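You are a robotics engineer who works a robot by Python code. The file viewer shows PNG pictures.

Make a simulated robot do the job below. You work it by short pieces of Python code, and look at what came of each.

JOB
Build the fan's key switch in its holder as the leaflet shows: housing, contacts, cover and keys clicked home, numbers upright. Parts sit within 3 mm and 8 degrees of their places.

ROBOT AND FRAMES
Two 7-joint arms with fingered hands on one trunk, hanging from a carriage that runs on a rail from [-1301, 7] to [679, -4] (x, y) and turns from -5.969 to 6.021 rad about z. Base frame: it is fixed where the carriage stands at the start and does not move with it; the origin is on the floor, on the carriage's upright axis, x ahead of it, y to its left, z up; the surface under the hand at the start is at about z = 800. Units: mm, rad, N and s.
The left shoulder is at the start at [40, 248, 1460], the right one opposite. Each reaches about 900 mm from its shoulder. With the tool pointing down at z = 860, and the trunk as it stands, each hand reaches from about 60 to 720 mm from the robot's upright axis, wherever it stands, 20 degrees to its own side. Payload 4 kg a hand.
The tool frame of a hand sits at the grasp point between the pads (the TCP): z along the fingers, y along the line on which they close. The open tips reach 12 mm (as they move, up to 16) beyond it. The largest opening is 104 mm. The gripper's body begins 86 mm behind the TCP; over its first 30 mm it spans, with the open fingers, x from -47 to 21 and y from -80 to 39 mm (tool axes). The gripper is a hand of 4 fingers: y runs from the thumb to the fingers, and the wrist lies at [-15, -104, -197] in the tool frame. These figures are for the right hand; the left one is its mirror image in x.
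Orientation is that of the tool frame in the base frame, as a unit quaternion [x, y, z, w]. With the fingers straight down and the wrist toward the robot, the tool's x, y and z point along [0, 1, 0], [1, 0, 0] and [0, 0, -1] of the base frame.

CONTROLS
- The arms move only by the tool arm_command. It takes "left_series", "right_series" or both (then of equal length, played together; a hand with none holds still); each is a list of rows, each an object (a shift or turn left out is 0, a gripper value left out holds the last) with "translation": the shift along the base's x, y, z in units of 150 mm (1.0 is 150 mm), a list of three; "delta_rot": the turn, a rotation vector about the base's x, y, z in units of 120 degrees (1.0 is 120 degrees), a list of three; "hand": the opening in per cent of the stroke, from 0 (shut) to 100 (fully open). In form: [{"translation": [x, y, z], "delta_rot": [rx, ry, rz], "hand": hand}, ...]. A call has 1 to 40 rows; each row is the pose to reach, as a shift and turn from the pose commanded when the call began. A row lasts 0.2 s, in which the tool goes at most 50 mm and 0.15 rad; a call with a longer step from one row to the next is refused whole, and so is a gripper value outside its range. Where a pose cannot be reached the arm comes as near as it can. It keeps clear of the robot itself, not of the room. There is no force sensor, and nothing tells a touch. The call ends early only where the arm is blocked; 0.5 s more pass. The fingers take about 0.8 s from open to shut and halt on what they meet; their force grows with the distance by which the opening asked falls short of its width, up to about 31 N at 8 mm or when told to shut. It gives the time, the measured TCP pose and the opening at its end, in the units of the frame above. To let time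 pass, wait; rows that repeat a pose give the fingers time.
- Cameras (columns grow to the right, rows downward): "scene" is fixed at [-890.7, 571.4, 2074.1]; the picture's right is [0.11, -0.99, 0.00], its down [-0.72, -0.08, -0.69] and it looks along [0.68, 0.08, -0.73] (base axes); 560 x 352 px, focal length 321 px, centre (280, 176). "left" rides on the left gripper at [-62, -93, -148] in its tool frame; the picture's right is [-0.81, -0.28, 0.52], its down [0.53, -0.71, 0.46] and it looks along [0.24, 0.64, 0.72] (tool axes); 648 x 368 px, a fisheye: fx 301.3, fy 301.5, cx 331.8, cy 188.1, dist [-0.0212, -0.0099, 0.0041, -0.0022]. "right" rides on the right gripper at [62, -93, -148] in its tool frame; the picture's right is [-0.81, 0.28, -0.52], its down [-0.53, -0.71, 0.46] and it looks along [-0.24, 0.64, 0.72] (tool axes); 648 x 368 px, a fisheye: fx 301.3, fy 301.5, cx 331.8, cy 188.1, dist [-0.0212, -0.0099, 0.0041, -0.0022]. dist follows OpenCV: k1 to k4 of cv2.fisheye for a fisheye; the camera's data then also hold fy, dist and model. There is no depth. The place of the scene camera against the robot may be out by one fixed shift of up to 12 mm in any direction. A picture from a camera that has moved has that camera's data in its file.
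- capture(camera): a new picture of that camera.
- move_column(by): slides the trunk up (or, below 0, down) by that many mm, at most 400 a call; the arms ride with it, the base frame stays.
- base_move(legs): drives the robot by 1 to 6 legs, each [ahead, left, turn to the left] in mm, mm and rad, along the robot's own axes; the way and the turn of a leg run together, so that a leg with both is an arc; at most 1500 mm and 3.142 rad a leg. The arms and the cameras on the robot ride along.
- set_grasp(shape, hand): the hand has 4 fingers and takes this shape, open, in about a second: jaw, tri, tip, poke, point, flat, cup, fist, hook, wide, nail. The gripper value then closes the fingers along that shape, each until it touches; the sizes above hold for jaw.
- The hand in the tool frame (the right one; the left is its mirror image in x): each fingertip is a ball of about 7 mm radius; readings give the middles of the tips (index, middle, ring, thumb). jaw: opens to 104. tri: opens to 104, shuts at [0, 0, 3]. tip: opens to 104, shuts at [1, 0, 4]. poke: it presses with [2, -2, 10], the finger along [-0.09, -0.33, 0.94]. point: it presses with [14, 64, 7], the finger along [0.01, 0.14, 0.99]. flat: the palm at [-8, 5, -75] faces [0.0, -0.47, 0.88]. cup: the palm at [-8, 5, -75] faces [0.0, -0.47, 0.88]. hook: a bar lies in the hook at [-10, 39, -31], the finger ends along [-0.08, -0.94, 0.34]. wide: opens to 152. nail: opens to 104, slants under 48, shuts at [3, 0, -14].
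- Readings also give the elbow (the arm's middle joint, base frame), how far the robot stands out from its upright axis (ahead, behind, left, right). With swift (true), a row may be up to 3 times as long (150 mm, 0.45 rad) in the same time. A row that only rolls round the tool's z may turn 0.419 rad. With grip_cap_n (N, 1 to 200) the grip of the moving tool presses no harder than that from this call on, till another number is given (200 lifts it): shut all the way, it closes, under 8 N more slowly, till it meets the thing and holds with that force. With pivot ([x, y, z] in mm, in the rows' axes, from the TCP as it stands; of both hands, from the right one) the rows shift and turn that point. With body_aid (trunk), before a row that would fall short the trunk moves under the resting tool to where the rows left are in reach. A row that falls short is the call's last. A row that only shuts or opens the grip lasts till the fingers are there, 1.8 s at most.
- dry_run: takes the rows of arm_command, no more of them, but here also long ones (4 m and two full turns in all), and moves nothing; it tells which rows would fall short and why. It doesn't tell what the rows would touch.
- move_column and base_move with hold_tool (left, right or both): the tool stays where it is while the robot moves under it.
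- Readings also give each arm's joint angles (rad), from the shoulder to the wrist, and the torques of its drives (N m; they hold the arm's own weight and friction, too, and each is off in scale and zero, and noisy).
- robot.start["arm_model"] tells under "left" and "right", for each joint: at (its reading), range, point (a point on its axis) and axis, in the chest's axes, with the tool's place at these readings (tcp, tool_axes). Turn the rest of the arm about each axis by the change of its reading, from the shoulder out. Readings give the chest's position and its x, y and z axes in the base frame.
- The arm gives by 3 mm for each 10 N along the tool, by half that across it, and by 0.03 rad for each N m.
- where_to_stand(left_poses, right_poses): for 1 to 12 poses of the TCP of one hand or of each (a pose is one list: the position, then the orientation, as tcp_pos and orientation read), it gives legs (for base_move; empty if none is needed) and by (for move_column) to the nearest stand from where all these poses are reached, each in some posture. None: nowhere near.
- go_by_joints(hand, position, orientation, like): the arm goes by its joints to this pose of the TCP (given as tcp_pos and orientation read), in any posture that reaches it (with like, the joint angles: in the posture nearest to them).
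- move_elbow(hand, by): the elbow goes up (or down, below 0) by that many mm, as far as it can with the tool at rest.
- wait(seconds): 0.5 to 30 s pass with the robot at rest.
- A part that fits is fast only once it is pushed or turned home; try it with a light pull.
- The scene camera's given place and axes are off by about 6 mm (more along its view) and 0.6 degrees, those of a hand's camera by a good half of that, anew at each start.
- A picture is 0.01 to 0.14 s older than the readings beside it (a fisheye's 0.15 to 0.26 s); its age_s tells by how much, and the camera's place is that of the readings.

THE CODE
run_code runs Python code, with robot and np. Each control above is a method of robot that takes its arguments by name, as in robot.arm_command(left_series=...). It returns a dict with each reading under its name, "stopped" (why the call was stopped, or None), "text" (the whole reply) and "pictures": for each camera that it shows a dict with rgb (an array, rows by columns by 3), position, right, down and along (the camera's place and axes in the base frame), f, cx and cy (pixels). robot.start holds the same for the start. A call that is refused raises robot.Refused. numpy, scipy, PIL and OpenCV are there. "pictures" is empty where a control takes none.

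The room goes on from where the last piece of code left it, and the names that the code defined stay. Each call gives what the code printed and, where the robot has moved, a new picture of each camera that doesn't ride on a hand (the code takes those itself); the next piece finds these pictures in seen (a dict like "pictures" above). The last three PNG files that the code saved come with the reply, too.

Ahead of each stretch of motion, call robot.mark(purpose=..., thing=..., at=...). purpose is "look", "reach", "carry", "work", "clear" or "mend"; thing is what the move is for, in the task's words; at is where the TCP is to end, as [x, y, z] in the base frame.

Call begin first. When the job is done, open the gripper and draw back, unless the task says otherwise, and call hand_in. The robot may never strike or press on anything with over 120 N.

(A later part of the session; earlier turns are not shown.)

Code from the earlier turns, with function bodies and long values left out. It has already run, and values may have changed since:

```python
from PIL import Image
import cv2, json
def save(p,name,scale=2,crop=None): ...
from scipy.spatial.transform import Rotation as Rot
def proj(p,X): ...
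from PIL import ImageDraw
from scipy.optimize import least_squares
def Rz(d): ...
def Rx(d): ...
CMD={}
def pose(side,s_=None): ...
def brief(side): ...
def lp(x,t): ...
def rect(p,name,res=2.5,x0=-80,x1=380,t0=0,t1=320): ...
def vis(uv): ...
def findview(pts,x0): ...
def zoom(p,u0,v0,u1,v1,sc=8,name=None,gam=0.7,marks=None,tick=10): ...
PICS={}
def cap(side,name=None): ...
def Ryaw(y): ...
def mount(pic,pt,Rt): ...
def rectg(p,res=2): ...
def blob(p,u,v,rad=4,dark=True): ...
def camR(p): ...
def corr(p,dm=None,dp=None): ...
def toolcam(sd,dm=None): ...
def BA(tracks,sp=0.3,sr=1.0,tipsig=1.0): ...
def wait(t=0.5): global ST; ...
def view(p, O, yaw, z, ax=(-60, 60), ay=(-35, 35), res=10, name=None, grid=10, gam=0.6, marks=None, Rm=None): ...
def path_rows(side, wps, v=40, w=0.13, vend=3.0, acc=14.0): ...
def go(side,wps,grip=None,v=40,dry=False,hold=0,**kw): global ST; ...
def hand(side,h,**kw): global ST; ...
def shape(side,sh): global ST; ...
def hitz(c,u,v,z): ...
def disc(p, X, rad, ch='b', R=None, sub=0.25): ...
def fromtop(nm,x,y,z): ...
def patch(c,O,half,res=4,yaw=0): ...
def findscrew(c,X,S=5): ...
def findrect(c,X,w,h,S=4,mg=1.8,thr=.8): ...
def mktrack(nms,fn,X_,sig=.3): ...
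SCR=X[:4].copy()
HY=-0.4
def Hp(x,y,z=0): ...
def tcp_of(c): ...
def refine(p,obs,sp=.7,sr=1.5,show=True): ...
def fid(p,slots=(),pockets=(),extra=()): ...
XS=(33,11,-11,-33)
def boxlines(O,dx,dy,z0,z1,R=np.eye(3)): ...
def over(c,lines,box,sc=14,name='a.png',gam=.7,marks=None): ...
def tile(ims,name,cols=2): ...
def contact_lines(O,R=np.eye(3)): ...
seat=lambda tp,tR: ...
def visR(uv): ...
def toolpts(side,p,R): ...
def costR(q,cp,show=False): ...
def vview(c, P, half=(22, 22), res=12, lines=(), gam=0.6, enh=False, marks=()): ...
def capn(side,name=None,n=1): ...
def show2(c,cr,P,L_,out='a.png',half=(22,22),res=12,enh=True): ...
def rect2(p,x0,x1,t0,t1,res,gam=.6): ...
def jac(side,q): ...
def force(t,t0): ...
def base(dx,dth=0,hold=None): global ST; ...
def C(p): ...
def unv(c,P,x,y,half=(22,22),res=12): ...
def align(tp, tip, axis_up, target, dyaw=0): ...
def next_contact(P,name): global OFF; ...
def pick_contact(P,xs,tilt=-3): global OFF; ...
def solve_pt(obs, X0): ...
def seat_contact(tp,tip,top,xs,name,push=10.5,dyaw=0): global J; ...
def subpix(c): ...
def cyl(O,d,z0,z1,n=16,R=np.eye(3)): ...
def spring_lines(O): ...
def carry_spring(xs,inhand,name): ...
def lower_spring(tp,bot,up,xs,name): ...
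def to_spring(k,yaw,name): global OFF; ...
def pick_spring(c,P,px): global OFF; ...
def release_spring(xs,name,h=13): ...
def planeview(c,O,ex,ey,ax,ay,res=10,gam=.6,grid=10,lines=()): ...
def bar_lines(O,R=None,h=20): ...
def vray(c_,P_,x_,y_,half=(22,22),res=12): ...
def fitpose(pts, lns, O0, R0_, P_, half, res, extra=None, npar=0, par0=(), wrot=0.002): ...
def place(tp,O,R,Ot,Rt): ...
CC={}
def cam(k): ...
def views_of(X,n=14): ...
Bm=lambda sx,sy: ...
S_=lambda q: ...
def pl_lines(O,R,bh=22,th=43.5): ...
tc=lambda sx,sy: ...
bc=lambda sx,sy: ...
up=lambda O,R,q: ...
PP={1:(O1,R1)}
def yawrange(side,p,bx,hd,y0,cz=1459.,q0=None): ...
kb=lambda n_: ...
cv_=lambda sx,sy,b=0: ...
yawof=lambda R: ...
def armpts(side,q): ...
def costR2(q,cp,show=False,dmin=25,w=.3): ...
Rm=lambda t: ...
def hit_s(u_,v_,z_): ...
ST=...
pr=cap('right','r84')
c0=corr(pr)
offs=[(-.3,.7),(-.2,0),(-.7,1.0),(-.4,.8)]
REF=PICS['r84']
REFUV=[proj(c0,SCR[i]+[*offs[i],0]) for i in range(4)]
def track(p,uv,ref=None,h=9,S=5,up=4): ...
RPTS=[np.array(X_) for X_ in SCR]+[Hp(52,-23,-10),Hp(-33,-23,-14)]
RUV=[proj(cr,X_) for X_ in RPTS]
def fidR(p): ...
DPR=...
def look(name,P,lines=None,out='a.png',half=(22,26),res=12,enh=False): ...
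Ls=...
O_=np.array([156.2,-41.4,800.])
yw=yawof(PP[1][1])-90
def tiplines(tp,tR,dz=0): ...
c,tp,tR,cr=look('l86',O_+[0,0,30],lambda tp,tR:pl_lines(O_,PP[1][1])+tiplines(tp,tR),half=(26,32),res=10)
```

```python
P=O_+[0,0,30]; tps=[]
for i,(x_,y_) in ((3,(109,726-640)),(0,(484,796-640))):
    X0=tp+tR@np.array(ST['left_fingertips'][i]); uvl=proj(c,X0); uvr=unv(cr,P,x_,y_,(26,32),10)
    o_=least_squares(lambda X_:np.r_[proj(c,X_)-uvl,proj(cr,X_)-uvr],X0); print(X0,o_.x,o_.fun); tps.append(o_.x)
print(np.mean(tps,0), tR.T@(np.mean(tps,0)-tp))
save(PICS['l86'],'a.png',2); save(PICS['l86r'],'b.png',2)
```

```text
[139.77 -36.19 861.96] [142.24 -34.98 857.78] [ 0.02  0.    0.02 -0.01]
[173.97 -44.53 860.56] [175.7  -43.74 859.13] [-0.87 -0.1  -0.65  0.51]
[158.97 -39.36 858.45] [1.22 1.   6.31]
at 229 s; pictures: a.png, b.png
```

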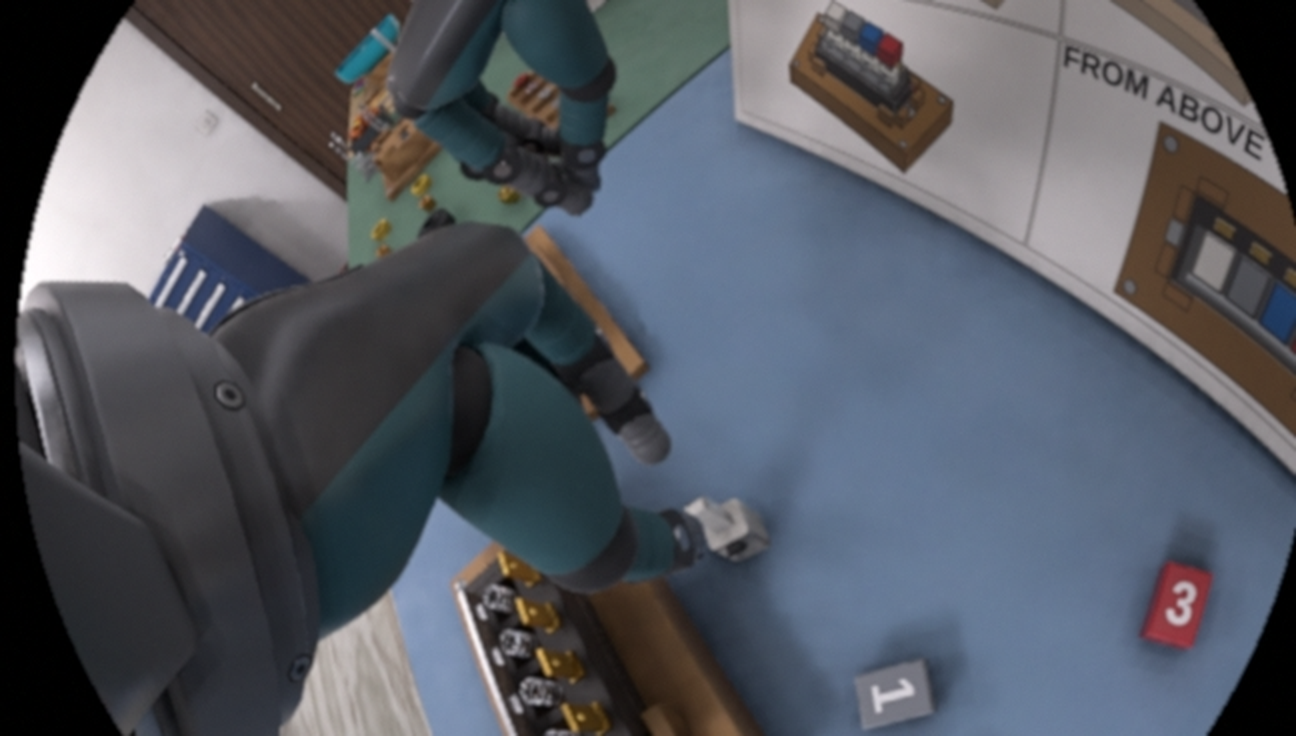

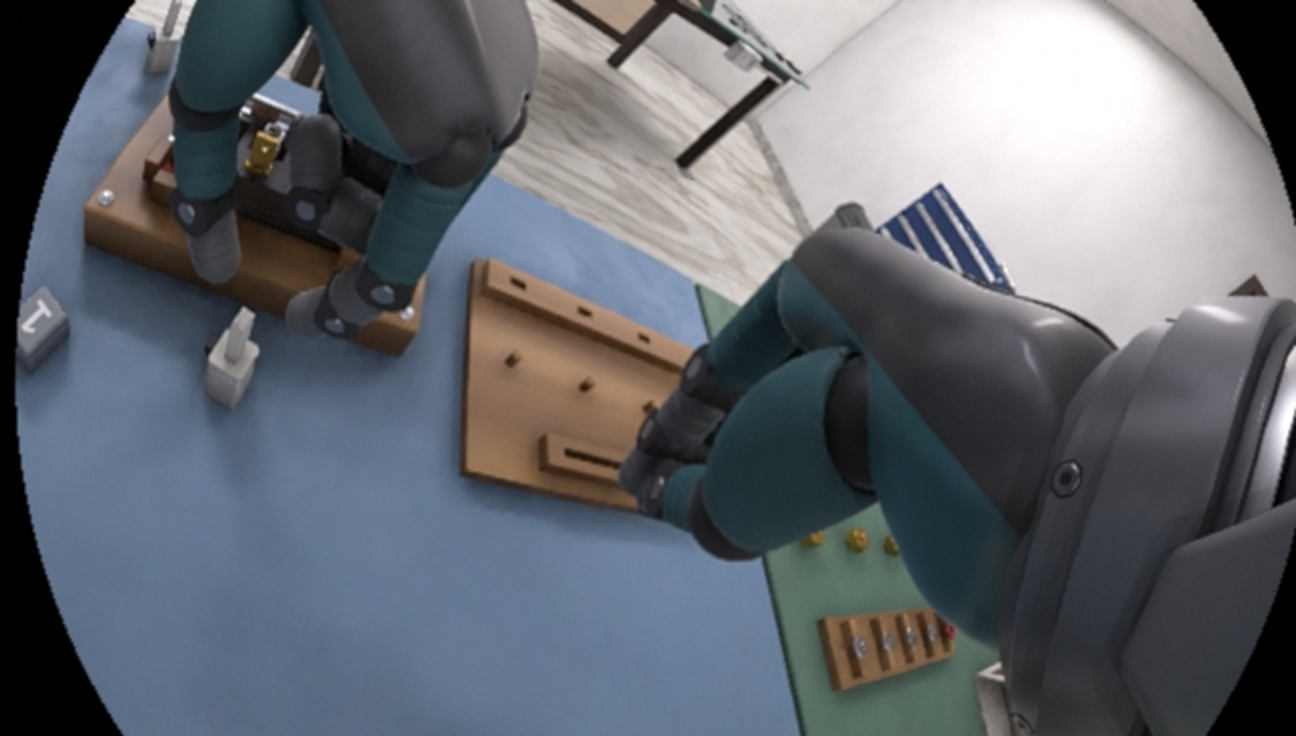

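```python
def carry_plunger(xs,name,via=(),tilt=-4):
    T_=Hp(xs,2.1); robot.mark(purpose='carry',thing='plunger',at=[T_[0],T_[1],875])
    pp,R_=CMD['left']; Rt=Rx(tilt)@Ryaw(-90.4)
    go('left',[(pp+[0,0,15],None,0,10),(np.r_[pp[:2],912],None)]+list(via)+[(C([T_[0],T_[1]-2,925]),Rt),(C([T_[0],T_[1]-.5,899]),None,0,10)],hold=4,grip_cap_n=8); print(ST['left_fingertips'])
    global P; P=Hp(xs,2.1,32)
    return look(name,P,lambda tp,tR:pl_lines(Hp(xs,2.1,14.5),Rz(HY)),half=(22,30))
pg=np.array([155.6,-42.2,840.7])
go('left',[(pg+[0,0,15],None,16,8),(pg,None,16,8)],hold=1,grip=0,grip_cap_n=4); print(ST['left_fingertips'])
c,tp,tR,cr=carry_plunger(33,'l87')
```

```text
left t 231.6 pos [155.4 -41.4 840.8] err [-0.2  0.8  0.1] roterr [0.09 0.07 0.12] open 2.6 stopped None q [-0.304, 0.239, -0.503, 1.726, -0.504, -0.942, 1.04] chestz 1458.2
[[-1.2, 7.9, 4.6], [8.2, -2.8, -50.8], [25.5, -7.1, -59.0], [0.2, -7.7, 2.8]]
left t 236.2 pos [183.5  47.4 898.5] err [-0.11  1.13  0.  ] roterr [ 0.22 -0.22 -0.05] open 0.0 stopped None q [0.34, 1.162, -1.239, 1.812, 1.464, -0.284, -0.803] chestz 1458.4
[[-0.8, 7.1, 3.9], [9.0, -2.2, -59.2], [24.5, -4.0, -65.2], [-0.3, -7.6, 3.3]]
refine n 3 d [ 0.41 -0.32  0.46  0.34  0.24 -0.41] res [0.08 0.06 0.03]
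tcp [183.73  48.14 899.69] [ 0.09 -0.24 -0.12] cmd [183.61  46.27 898.5 ]
R n 6 [-0.2  -0.19 -0.08 -0.51 -0.49  0.48] res 0.09913996281881055
at 236 s; pictures: scene, a.png
```

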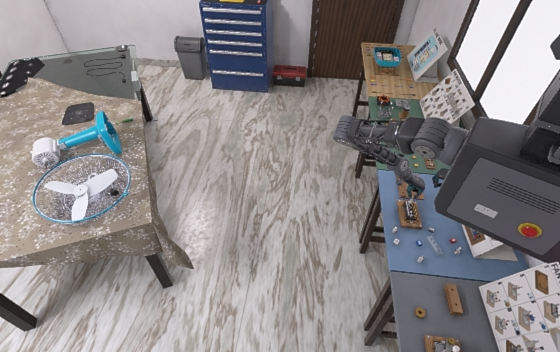

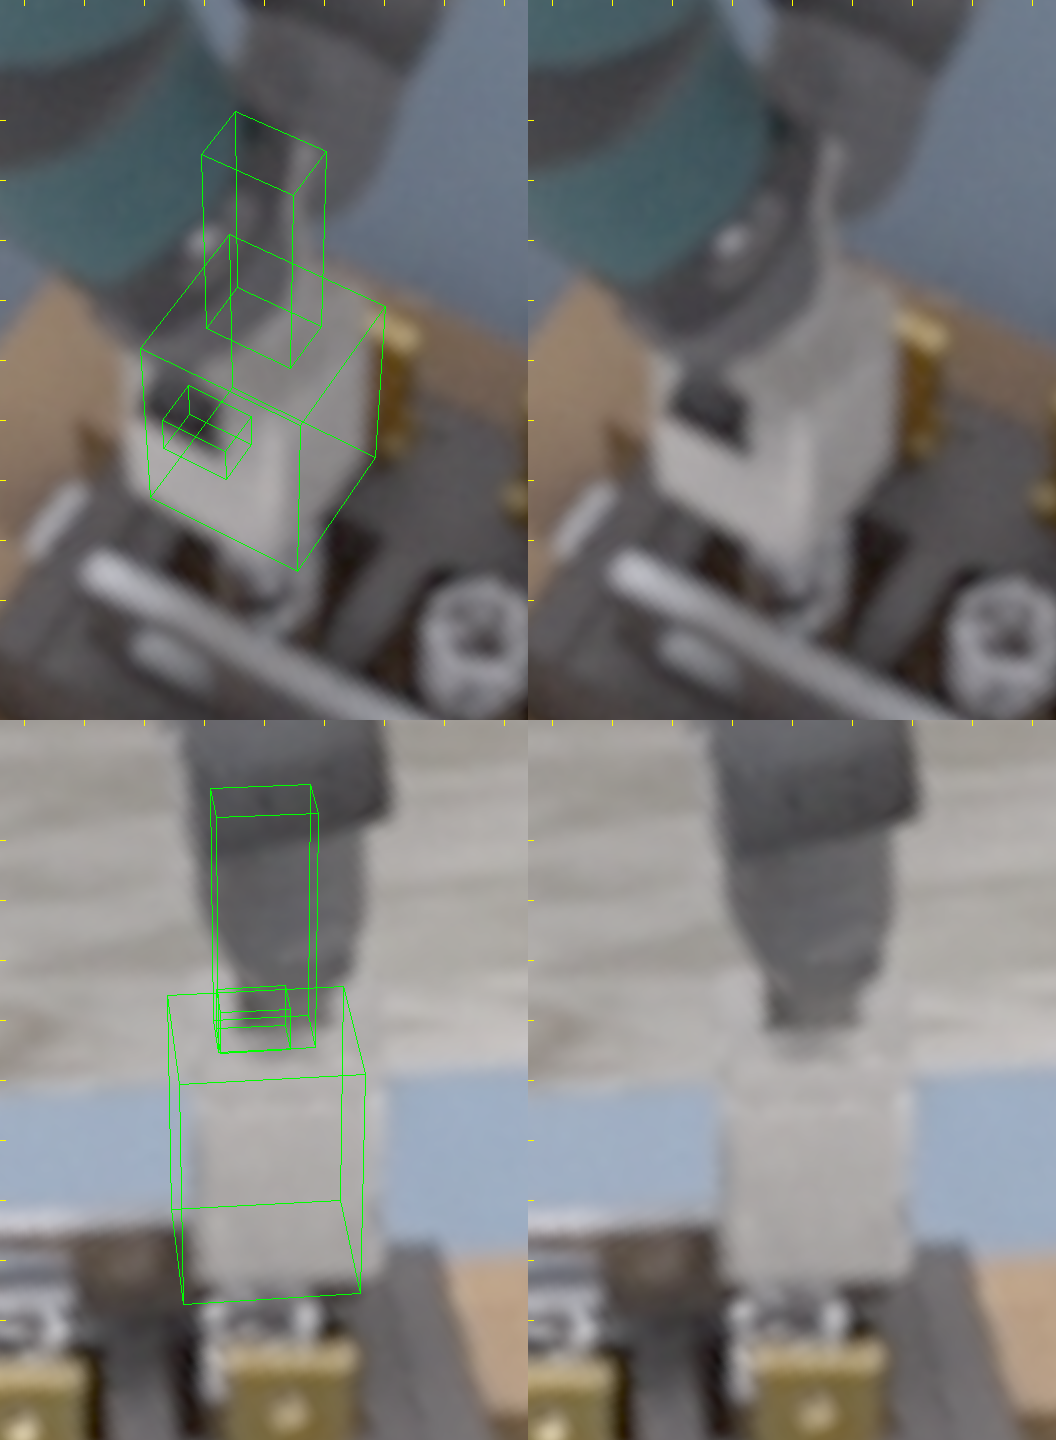

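```python
def vv2(c_,P_,half,res,lines=(),lo=None,hi=None):
    I=vview(c_,P_,half,res,gam=1.); a=np.asarray(I).astype(np.float32); g=cv2.GaussianBlur(a,(0,0),res*.9); a=a+1.0*(a-g)
    lo_,hi_=np.percentile(a[8:,8:],[2,99.5]); a=np.clip((a-lo_)/(hi_-lo_),0,1)**.8; m=a.mean(-1,keepdims=True); a=np.clip(m+(a-m)*1.8,0,1)
    I=Image.fromarray((a*255).astype(np.uint8)); Dr=ImageDraw.Draw(I)
    ax=np.array(P_,float)-c_['position']; D_=np.linalg.norm(ax); ax/=D_; rt=np.cross(ax,[0,0,1]); rt/=np.linalg.norm(rt); dn=np.cross(ax,rt)
    pv=lambda X_:(lambda d:[(d@rt)/(d@ax)*D_*res+half[0]*res,(d@dn)/(d@ax)*D_*res+half[1]*res])(np.array(X_)-c_['position'])
    for p0_,p1_ in lines: Dr.line(pv(p0_)+pv(p1_),fill=(0,255,0))
    return I
def show2(c,cr,P,L_,out='a.png',half=(22,22),res=12,enh=True):
    tile([vv2(c,P,half,res,L_),vv2(c,P,half,res),vv2(cr,P,half,res,L_),vv2(cr,P,half,res)],out)
tc=lambda sx,sy:(sx*7.5,sy*7,22)
ve=lambda sx,sy:((sx*7.5,sy*7,0),(sx*7.5,sy*7,22))
O_p,R_p,_=fitpose([(c,272,420,tc(-1,1)),(c,368,300,tc(-1,-1)),(c,280,565,bc(-1,1)),(c,130,490,bc(1,1)),(c,362,460,bc(-1,-1)),(c,185,412,(0,9.5,18.5)),(cr,200,570,bc(-1,-1)),(cr,383,560,bc(1,-1))],
 [(cr,196,390,*ve(-1,-1)),(cr,383,390,*ve(1,-1)),(c,122,380,*ve(1,1))],Hp(33,2.1,15),np.eye(3),P,(22,30),12)
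pin=tp+tR@np.mean(np.array(ST['left_fingertips'])[[0,3]],0); print('pinch in part',R_p.T@(pin-O_p),'vs pocket',O_p-Hp(33,2.1))
show2(c,cr,P,pl_lines(O_p,R_p),'a.png',(22,30),12)
```

```text
O [183.88  47.06 857.47] rot [ 1.21  0.16 -1.9 ] par [] res [-0.2 -0.5  0.3  0.1 -0.1  0.1  0.4  0.3 -0.   0.  -0.1  0.1  0.6 -0.1  0.3 -0.1  0.6 -0.4 -0.1 -0.  -0.  -0.6 -0.1 -0.2  0.1 -0.2  0.1]
pinch in part [-0.84  1.88 38.58] vs pocket [ 1.57  0.79 15.27]
at 236 s; pictures: a.png
```

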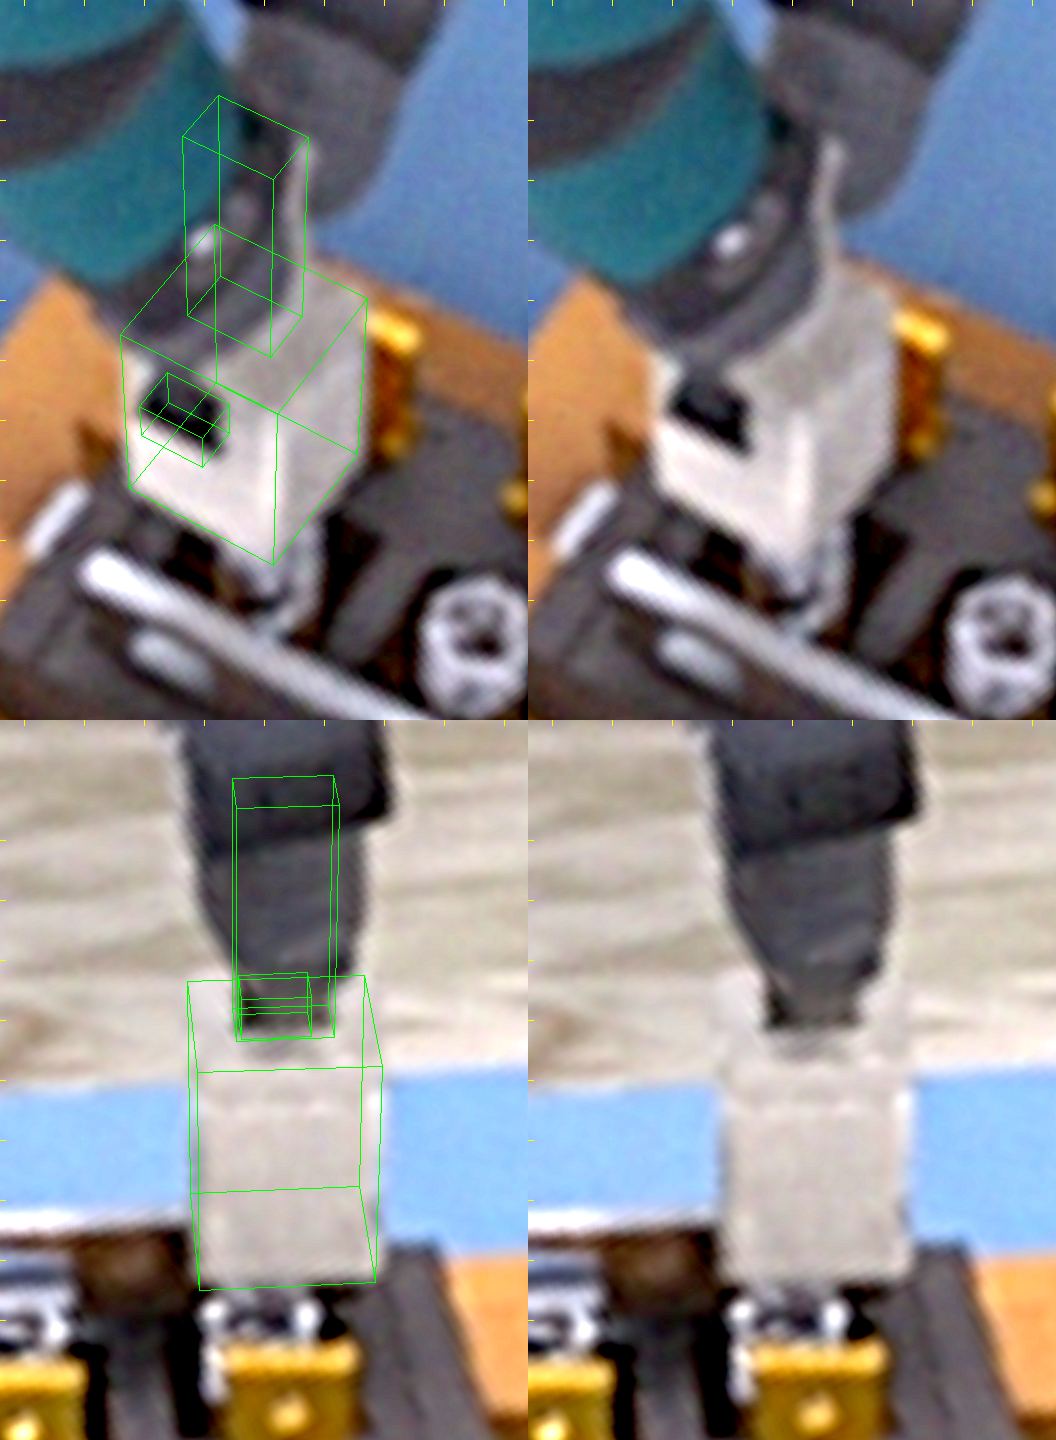

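```python
R_p=Rot.from_rotvec(np.radians([.5,.16,-1.9])).as_matrix()
pp,RR=place(tp,O_p,R_p,Hp(33,2.1,10),Rz(HY)); print(pp)
t0=np.array(ST['left_joint torques']); J=jac('left',ST['left_joint angles'])
go('left',[(pp,RR,0,3),(pp+[0,0,-8],None,0,2.5)],hold=3); print(ST['left_fingertips'],force(ST['left_joint torques'],t0))
P=Hp(33,2.1,18)
c,tp,tR,cr=look('l88',P,pl_lines(Hp(33,2.1,2),Rz(HY))+boxlines(Hp(33,2.1),16.2,15.2,0,0,Rz(HY)),half=(22,30))
```

```text
[181.9   45.84 893.22]
left t 238.3 pos [182.7  46.6 886.4] err [0.8  0.76 1.18] roterr [ 0.26 -0.24 -0.28] open 0.0 stopped None q [0.323, 1.134, -1.243, 1.772, 1.48, -0.248, -0.824] chestz 1458.4
[[-0.8, 7.1, 3.9], [9.0, -2.2, -59.2], [24.5, -4.0, -65.2], [-0.3, -7.6, 3.3]] [-0.06 -0.69 -0.81]
refine n 3 d [ 0.33 -0.73  0.46  0.79  0.24 -0.36] res [0.06 0.04 0.01]
tcp [183.14  47.73 885.51] [ 0.18 -0.18 -0.32] cmd [181.9   45.84 885.22]
R n 6 [-0.21 -0.12 -0.01 -0.47 -0.48  0.54] res 0.09001980937956944
at 238 s; pictures: scene, a.png
```

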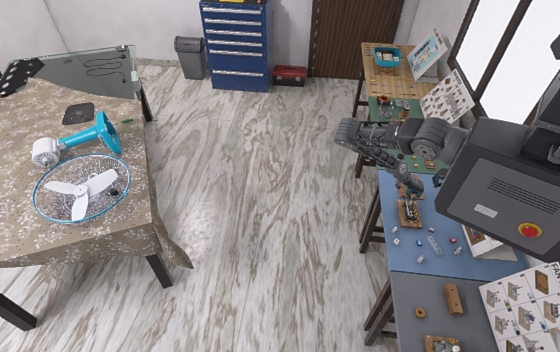

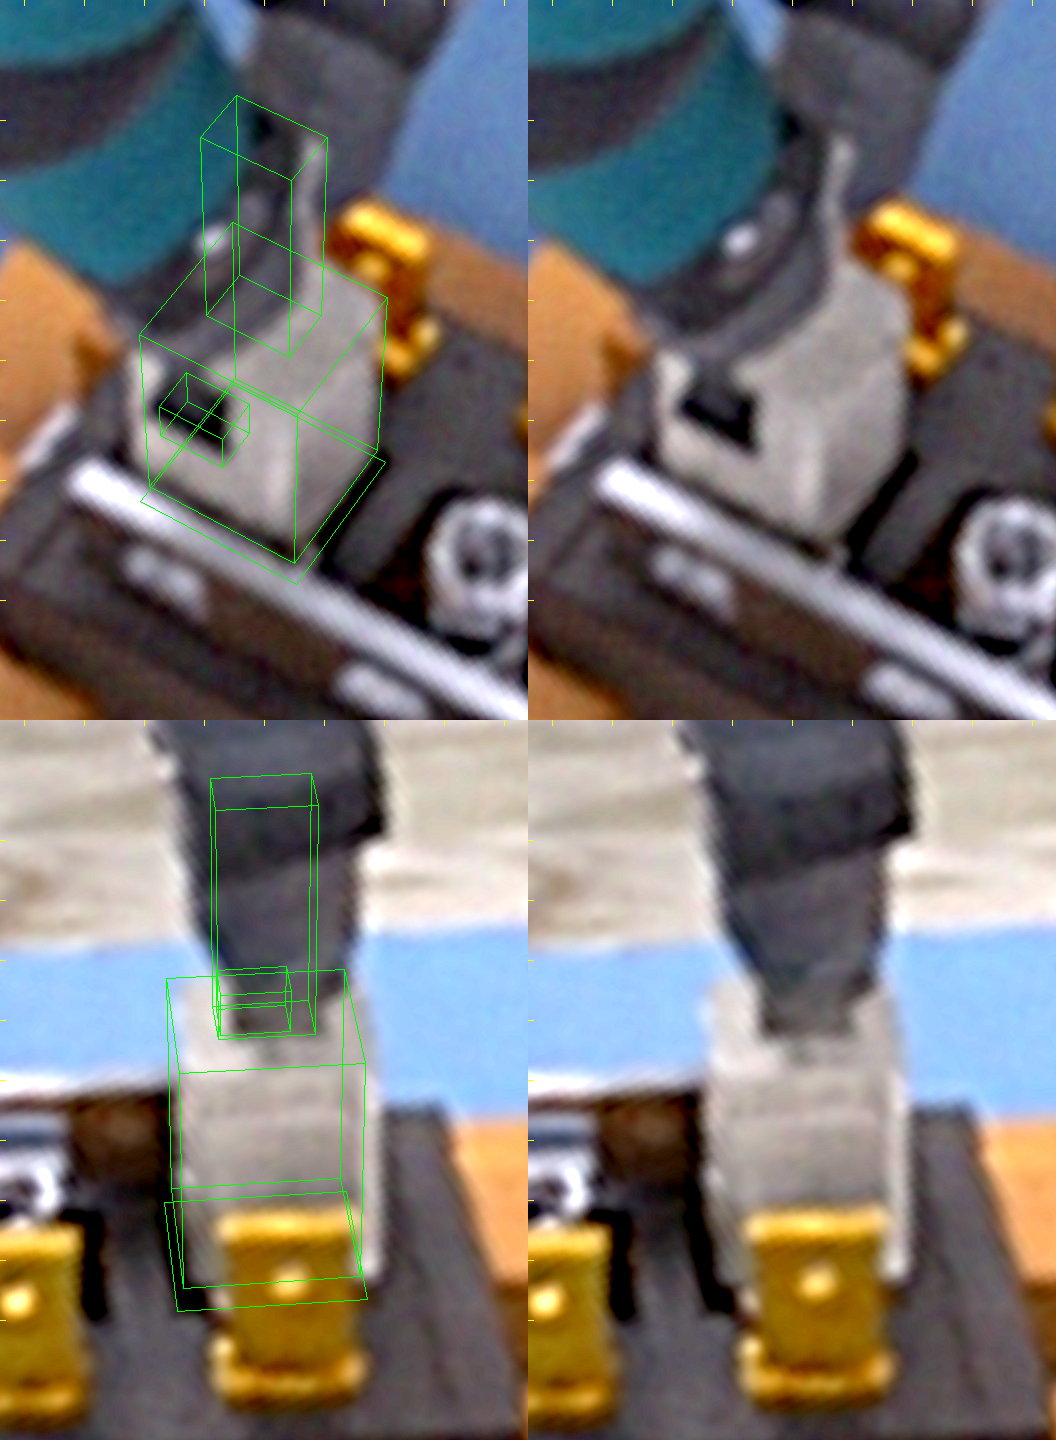

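```python
pp=CMD['left'][0]
go('left',[(pp+[-1.3,0,0],None,0,1.5),(pp+[-1.3,0,-3.5],None,0,1.5),(pp+[-1.1,0,-7],None,0,2.5)],hold=3); print(ST['left_fingertips'],force(ST['left_joint torques'],t0))
P=Hp(33,2.1,14)
c,tp,tR,cr=look('l89',P,pl_lines(Hp(33,2.1,-5),Rz(HY))+boxlines(Hp(33,2.1),16.2,15.2,0,0,Rz(HY)),half=(22,30))
```

```text
left t 240.0 pos [180.2  47.7 878.9] err [-0.6   1.86  0.68] roterr [ 0.26 -0.24 -0.28] open 0.0 stopped None q [0.316, 1.121, -1.244, 1.752, 1.501, -0.241, -0.855] chestz 1458.4
[[-0.8, 7.1, 3.9], [9.0, -2.2, -59.2], [24.5, -4.0, -65.2], [-0.3, -7.6, 3.3]] [ 0.13 -0.33 -0.66]
refine n 3 d [ 0.08 -0.    0.25  0.19  0.06  0.12] res [0.06 0.05 0.03]
tcp [181.41  47.68 878.7 ] [ 0.17 -0.14 -0.34] cmd [180.8   45.84 878.22]
R n 6 [-0.2  -0.07 -0.05 -0.46 -0.59  0.57] res 0.09537454706983794
at 240 s; pictures: scene, a.png
```

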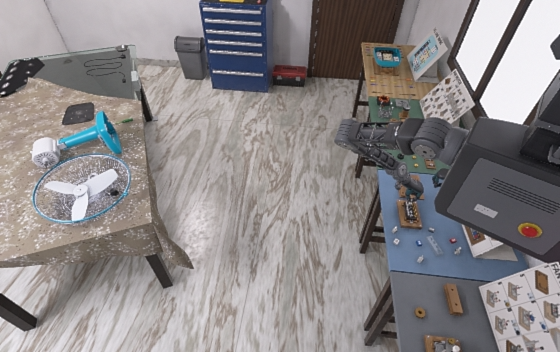

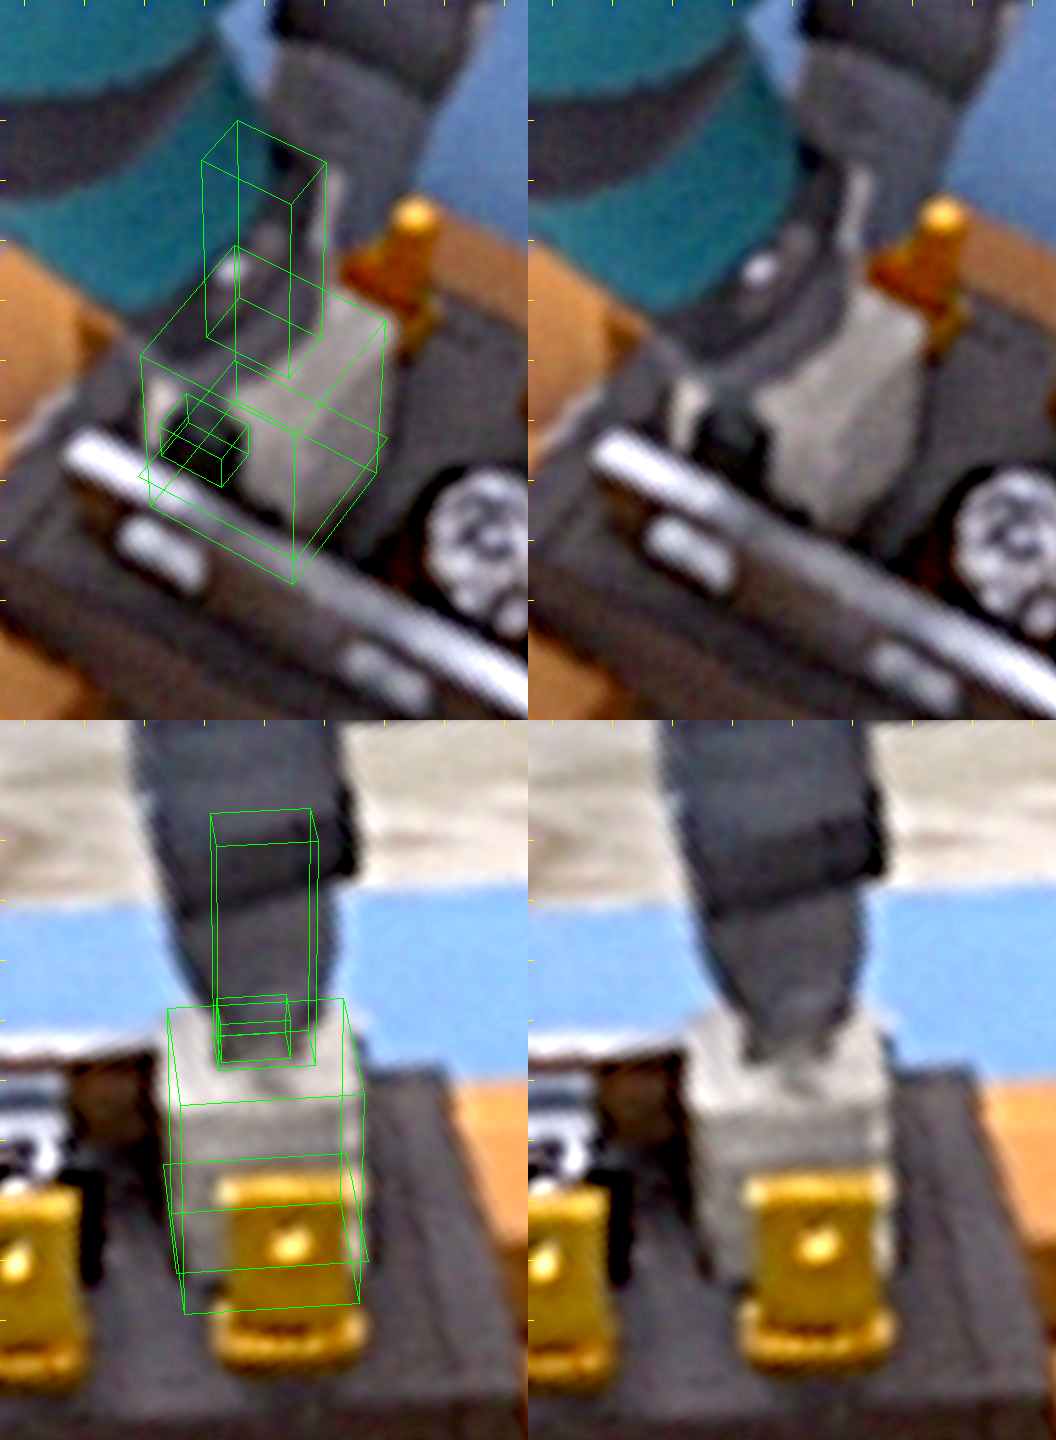

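```python
pp=CMD['left'][0]
go('left',[(pp+[.3,0,-4.5],None,0,2.5)],grip=12,grip_cap_n=3); print(force(ST['left_joint torques'],t0))
robot.mark(purpose='clear',thing='plunger',at=(pp+[0,0,20]).tolist())
go('left',[(pp+[.3,0,19],None,12,10)],hold=3)
c,tp,tR,cr=look('l90',P,pl_lines(Hp(33,2.1,-10),Rz(HY))+boxlines(Hp(33,2.1),16.2,15.2,0,0,Rz(HY)),half=(22,30))
O_=PP[4][0]; yw=yawof(PP[4][1])-90
go('left',[((165,60,905),Ryaw(-70),20),(C([O_[0]+10,O_[1]-5,895]),Ryaw(yw-10)),(C([O_[0],O_[1],864]),Ryaw(yw),20,20)],dry=True)
```

```text
left t 241.7 pos [182.1  46.2 874.3] err [1.   0.36 0.58] roterr [ 0.26 -0.24 -0.28] open 10.7 stopped None q [0.314, 1.108, -1.244, 1.737, 1.513, -0.239, -0.873] chestz 1458.4
[-0.14 -0.83 -1.4 ]
left t 243.0 pos [182.8  46.8 897.7] err [1.7  0.96 0.48] roterr [ 0.26 -0.24 -0.28] open 10.6 stopped None q [0.323, 1.162, -1.232, 1.815, 1.428, -0.258, -0.759] chestz 1458.4
refine n 3 d [ 0.34  0.53 -0.58 -0.52  0.6   0.31] res [0.03 0.04 0.05]
tcp [182.47  47.6  897.96] [ 0.17 -0.16 -0.31] cmd [181.1   45.84 897.22]
R n 6 [-0.17 -0.19 -0.05 -0.45 -0.43  0.44] res 0.09147515449473076
21 every row is in reach
left fingertips at the last pose, as now bent (base frame): [[53.0, 139.0, 860.0], [34.0, 133.0, 911.0], [21.0, 143.0, 919.0], [32.0, 120.0, 861.0]]
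at 243 s; pictures: scene, a.png
```

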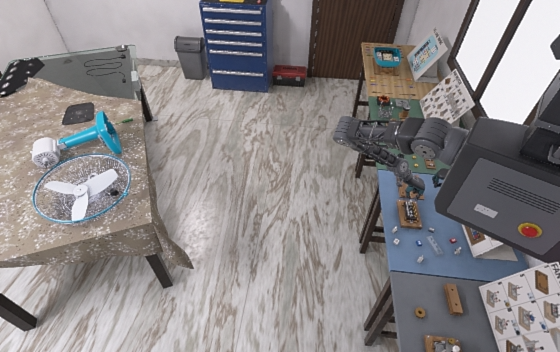

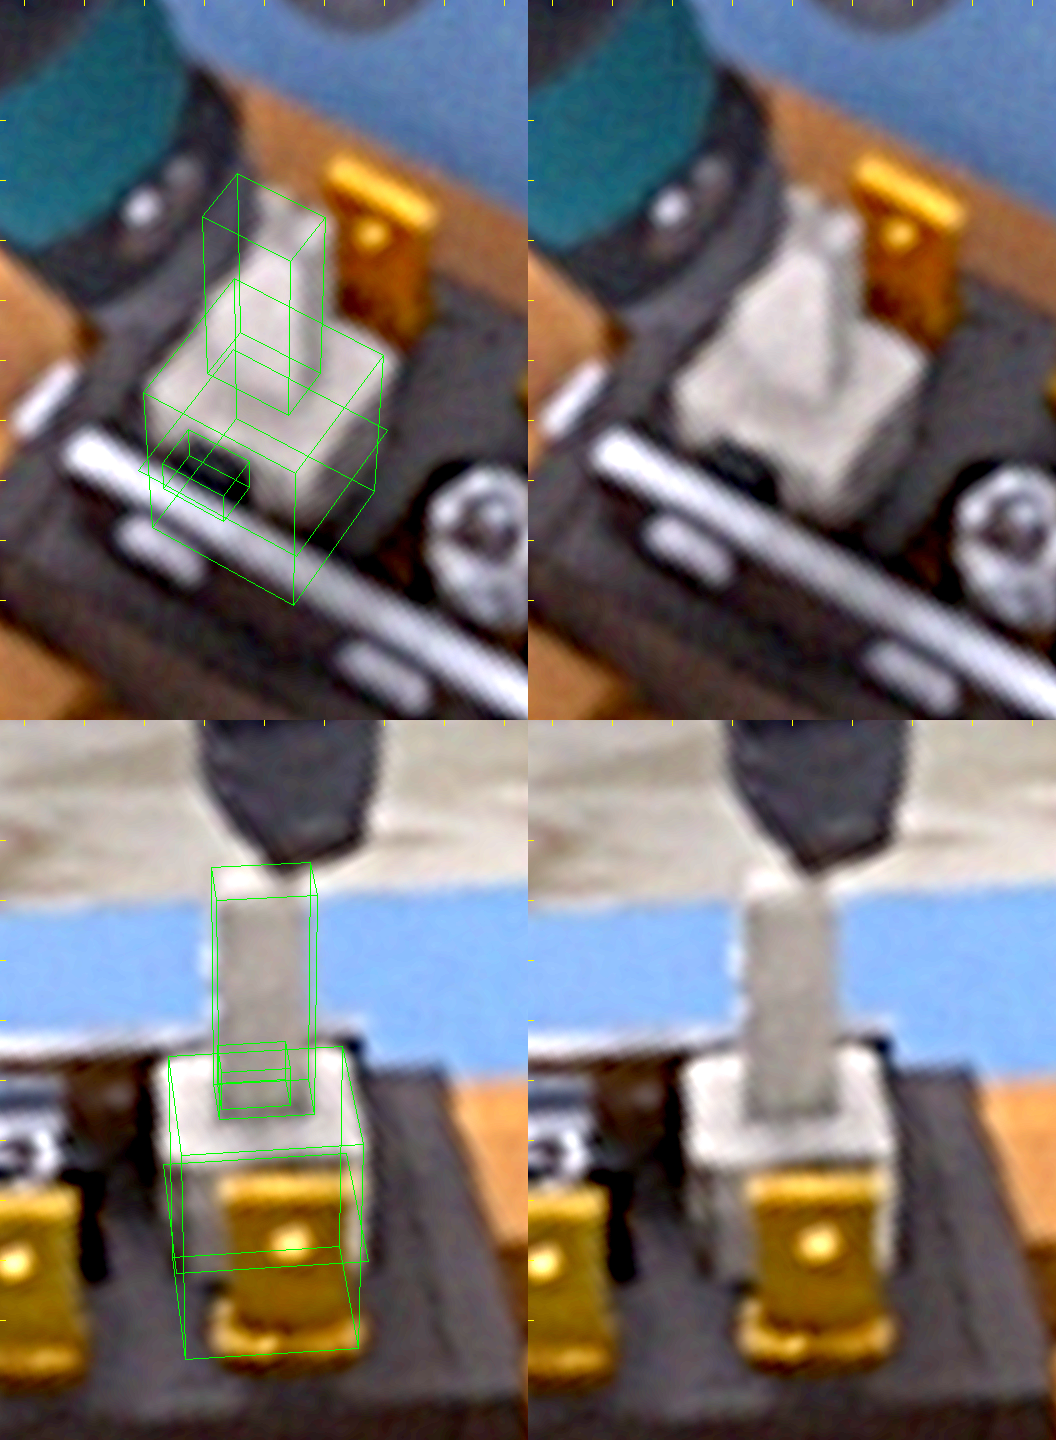

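```python
OFF=np.array([0,.8,.6])
def pre_look(name,O_,R_,lines,z=30,half=(26,32)):
    global P; P=np.array([O_[0],O_[1],800.+z])
    p=cap('left',name); c=fid(p); CC[name]=c; tp,tR=tcp_of(c); print('tcp',tp,'read',pose('left')[0],'cmd',CMD['left'][0],ST['left_fingertips'])
    tile([vv2(c,P,half,12,lines+tiplines(tp,tR)),vv2(c,P,half,12)],'a.png'); save(p,'b.png',1.5)
    return c,tp,tR
robot.mark(purpose='reach',thing='plunger',at=[O_[0],O_[1],842.])
go('left',[((165,60,905),Ryaw(-70),20),(C([O_[0]+10,O_[1]-5,895]),Ryaw(yw-10)),(C([O_[0],O_[1],864]),Ryaw(yw),20,20)],hold=3); print(ST['left_elbow'])
c,tp,tR=pre_look('l91',O_,PP[4][1],pl_lines(O_,PP[4][1]))
```

```text
left t 247.9 pos [ 40.6 128.7 863.2] err [ 0.11  1.74 -0.2 ] roterr [-0.06  0.15 -0.18] open 17.3 stopped None q [-0.723, 0.229, -0.415, 1.988, -0.763, -1.405, 1.89] chestz 1458.7
[-216.3, 342.4, 1202.0]
refine n 4 d [ 1.28 -1.91  0.8  -0.02  0.44 -2.27] res [0.23 0.46 0.18 0.09]
tcp [ 40.59 128.03 863.77] read [ 40.6 128.7 863.2] cmd [ 40.49 126.96 863.4 ] [[-0.2, 17.1, 3.7], [7.7, -4.0, -46.7], [24.9, -7.3, -55.2], [0.4, -18.3, 3.1]]
at 248 s; pictures: scene, a.png, b.png
```

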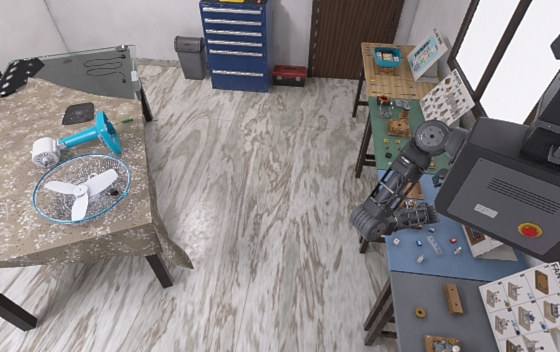

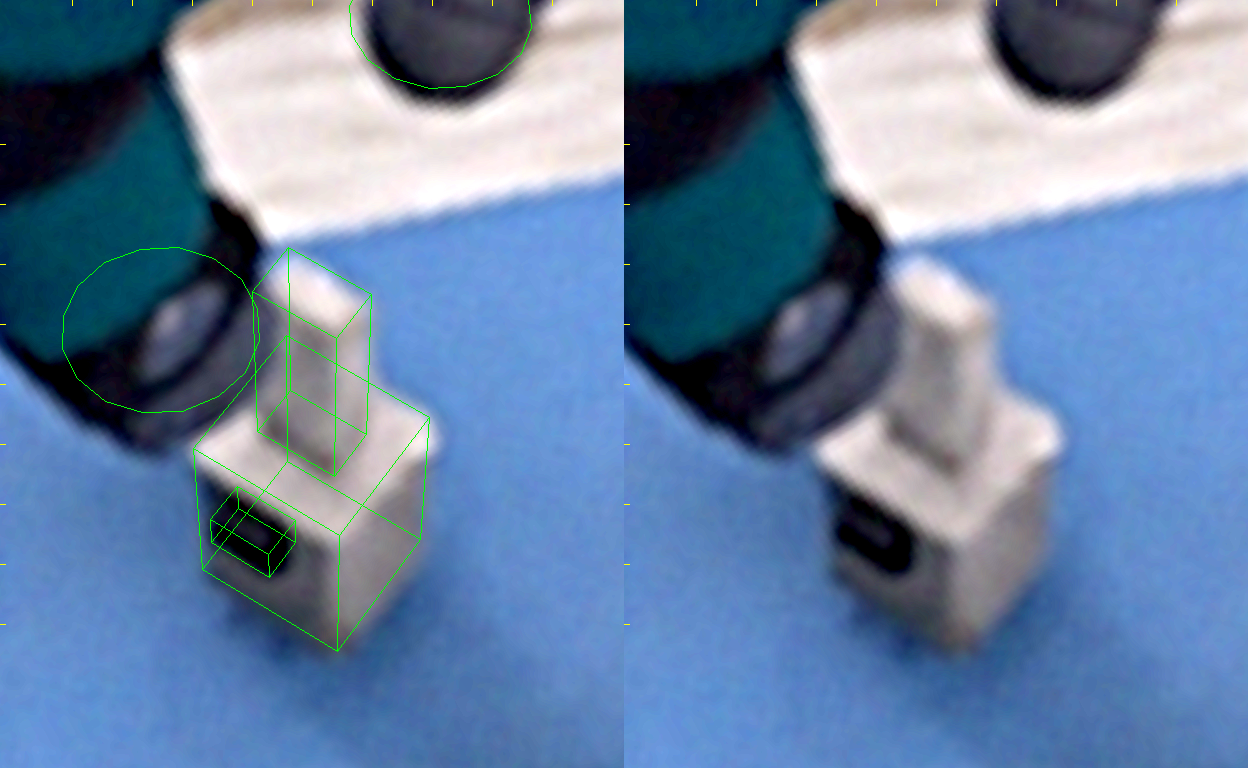

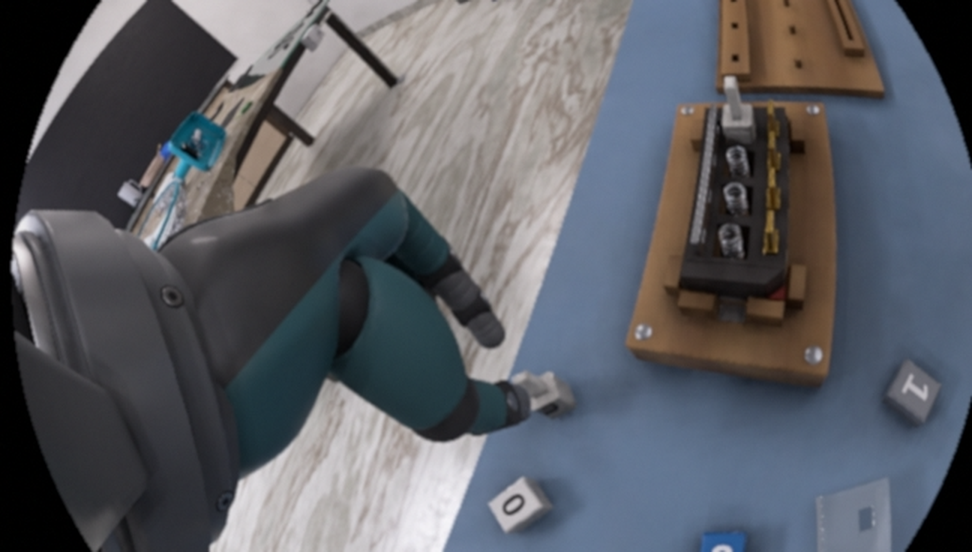

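```python
def pick_plunger(dxy,tp):
    pg=CMD['left'][0]+[dxy[0],dxy[1],841.7-tp[2]]
    go('left',[(pg+[0,0,15],None,16,8),(pg,None,16,8)],hold=1,grip=0,grip_cap_n=4); print(ST['left_fingertips'])
def carry_plunger(xs,name,via=(),tilt=-4.5):
    T_=Hp(xs,2.1); robot.mark(purpose='carry',thing='plunger',at=[T_[0],T_[1],875])
    pp,R_=CMD['left']; Rt=Rx(tilt)@Ryaw(-89.5)
    go('left',[(pp+[0,0,15],None,0,10),(np.r_[pp[:2],890],None)]+list(via)+[(np.array([T_[0]-8,T_[1]-.5,925]),Rt),(np.array([T_[0]-.6,T_[1]-.9,910]),None),(np.array([T_[0]-.6,T_[1]-.9,895.5]),None,0,8)],hold=4,grip_cap_n=8); print(ST['left_fingertips'])
    global P; P=Hp(xs,2.1,28)
    return look(name,P,lambda tp,tR:pl_lines(Hp(xs,2.1,12),Rz(HY)),half=(22,30))
pick_plunger((-.5,-.9),tp)
c,tp,tR,cr=carry_plunger(11,'l92',via=[((75,95,925),Ryaw(-10))])
```

```text
left t 250.3 pos [ 41.3 127.8 841.8] err [1.31 1.74 0.47] roterr [-0.06  0.15 -0.29] open 0.0 stopped None q [-0.698, 0.215, -0.415, 1.911, -0.768, -1.365, 1.92] chestz 1458.7
[[-1.4, 7.0, 5.0], [6.9, -3.9, -51.8], [25.1, -7.0, -60.6], [-0.2, -9.2, 2.5]]
left t 256.1 pos [159.7  46.3 895.7] err [-0.01  0.78  0.2 ] roterr [-0.2  -0.24  0.2 ] open 0.0 stopped None q [0.675, 1.185, -1.696, 1.859, 1.077, -0.099, -0.305] chestz 1459.3
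[[-1.2, 5.1, 3.8], [7.8, -2.2, -59.2], [24.9, -3.6, -64.8], [0.0, -8.0, 3.1]]
refine n 3 d [ 0.1  -0.1  -0.73 -0.32  0.09 -0.34] res [0.11 0.06 0.03]
tcp [160.06  45.94 896.79] [-0.34 -0.28  0.07] cmd [159.71  45.52 895.5 ]
R n 6 [-0.39  0.11 -0.24 -0.37 -0.45  0.65] res 0.11264497074306234
at 256 s; pictures: scene, a.png
```

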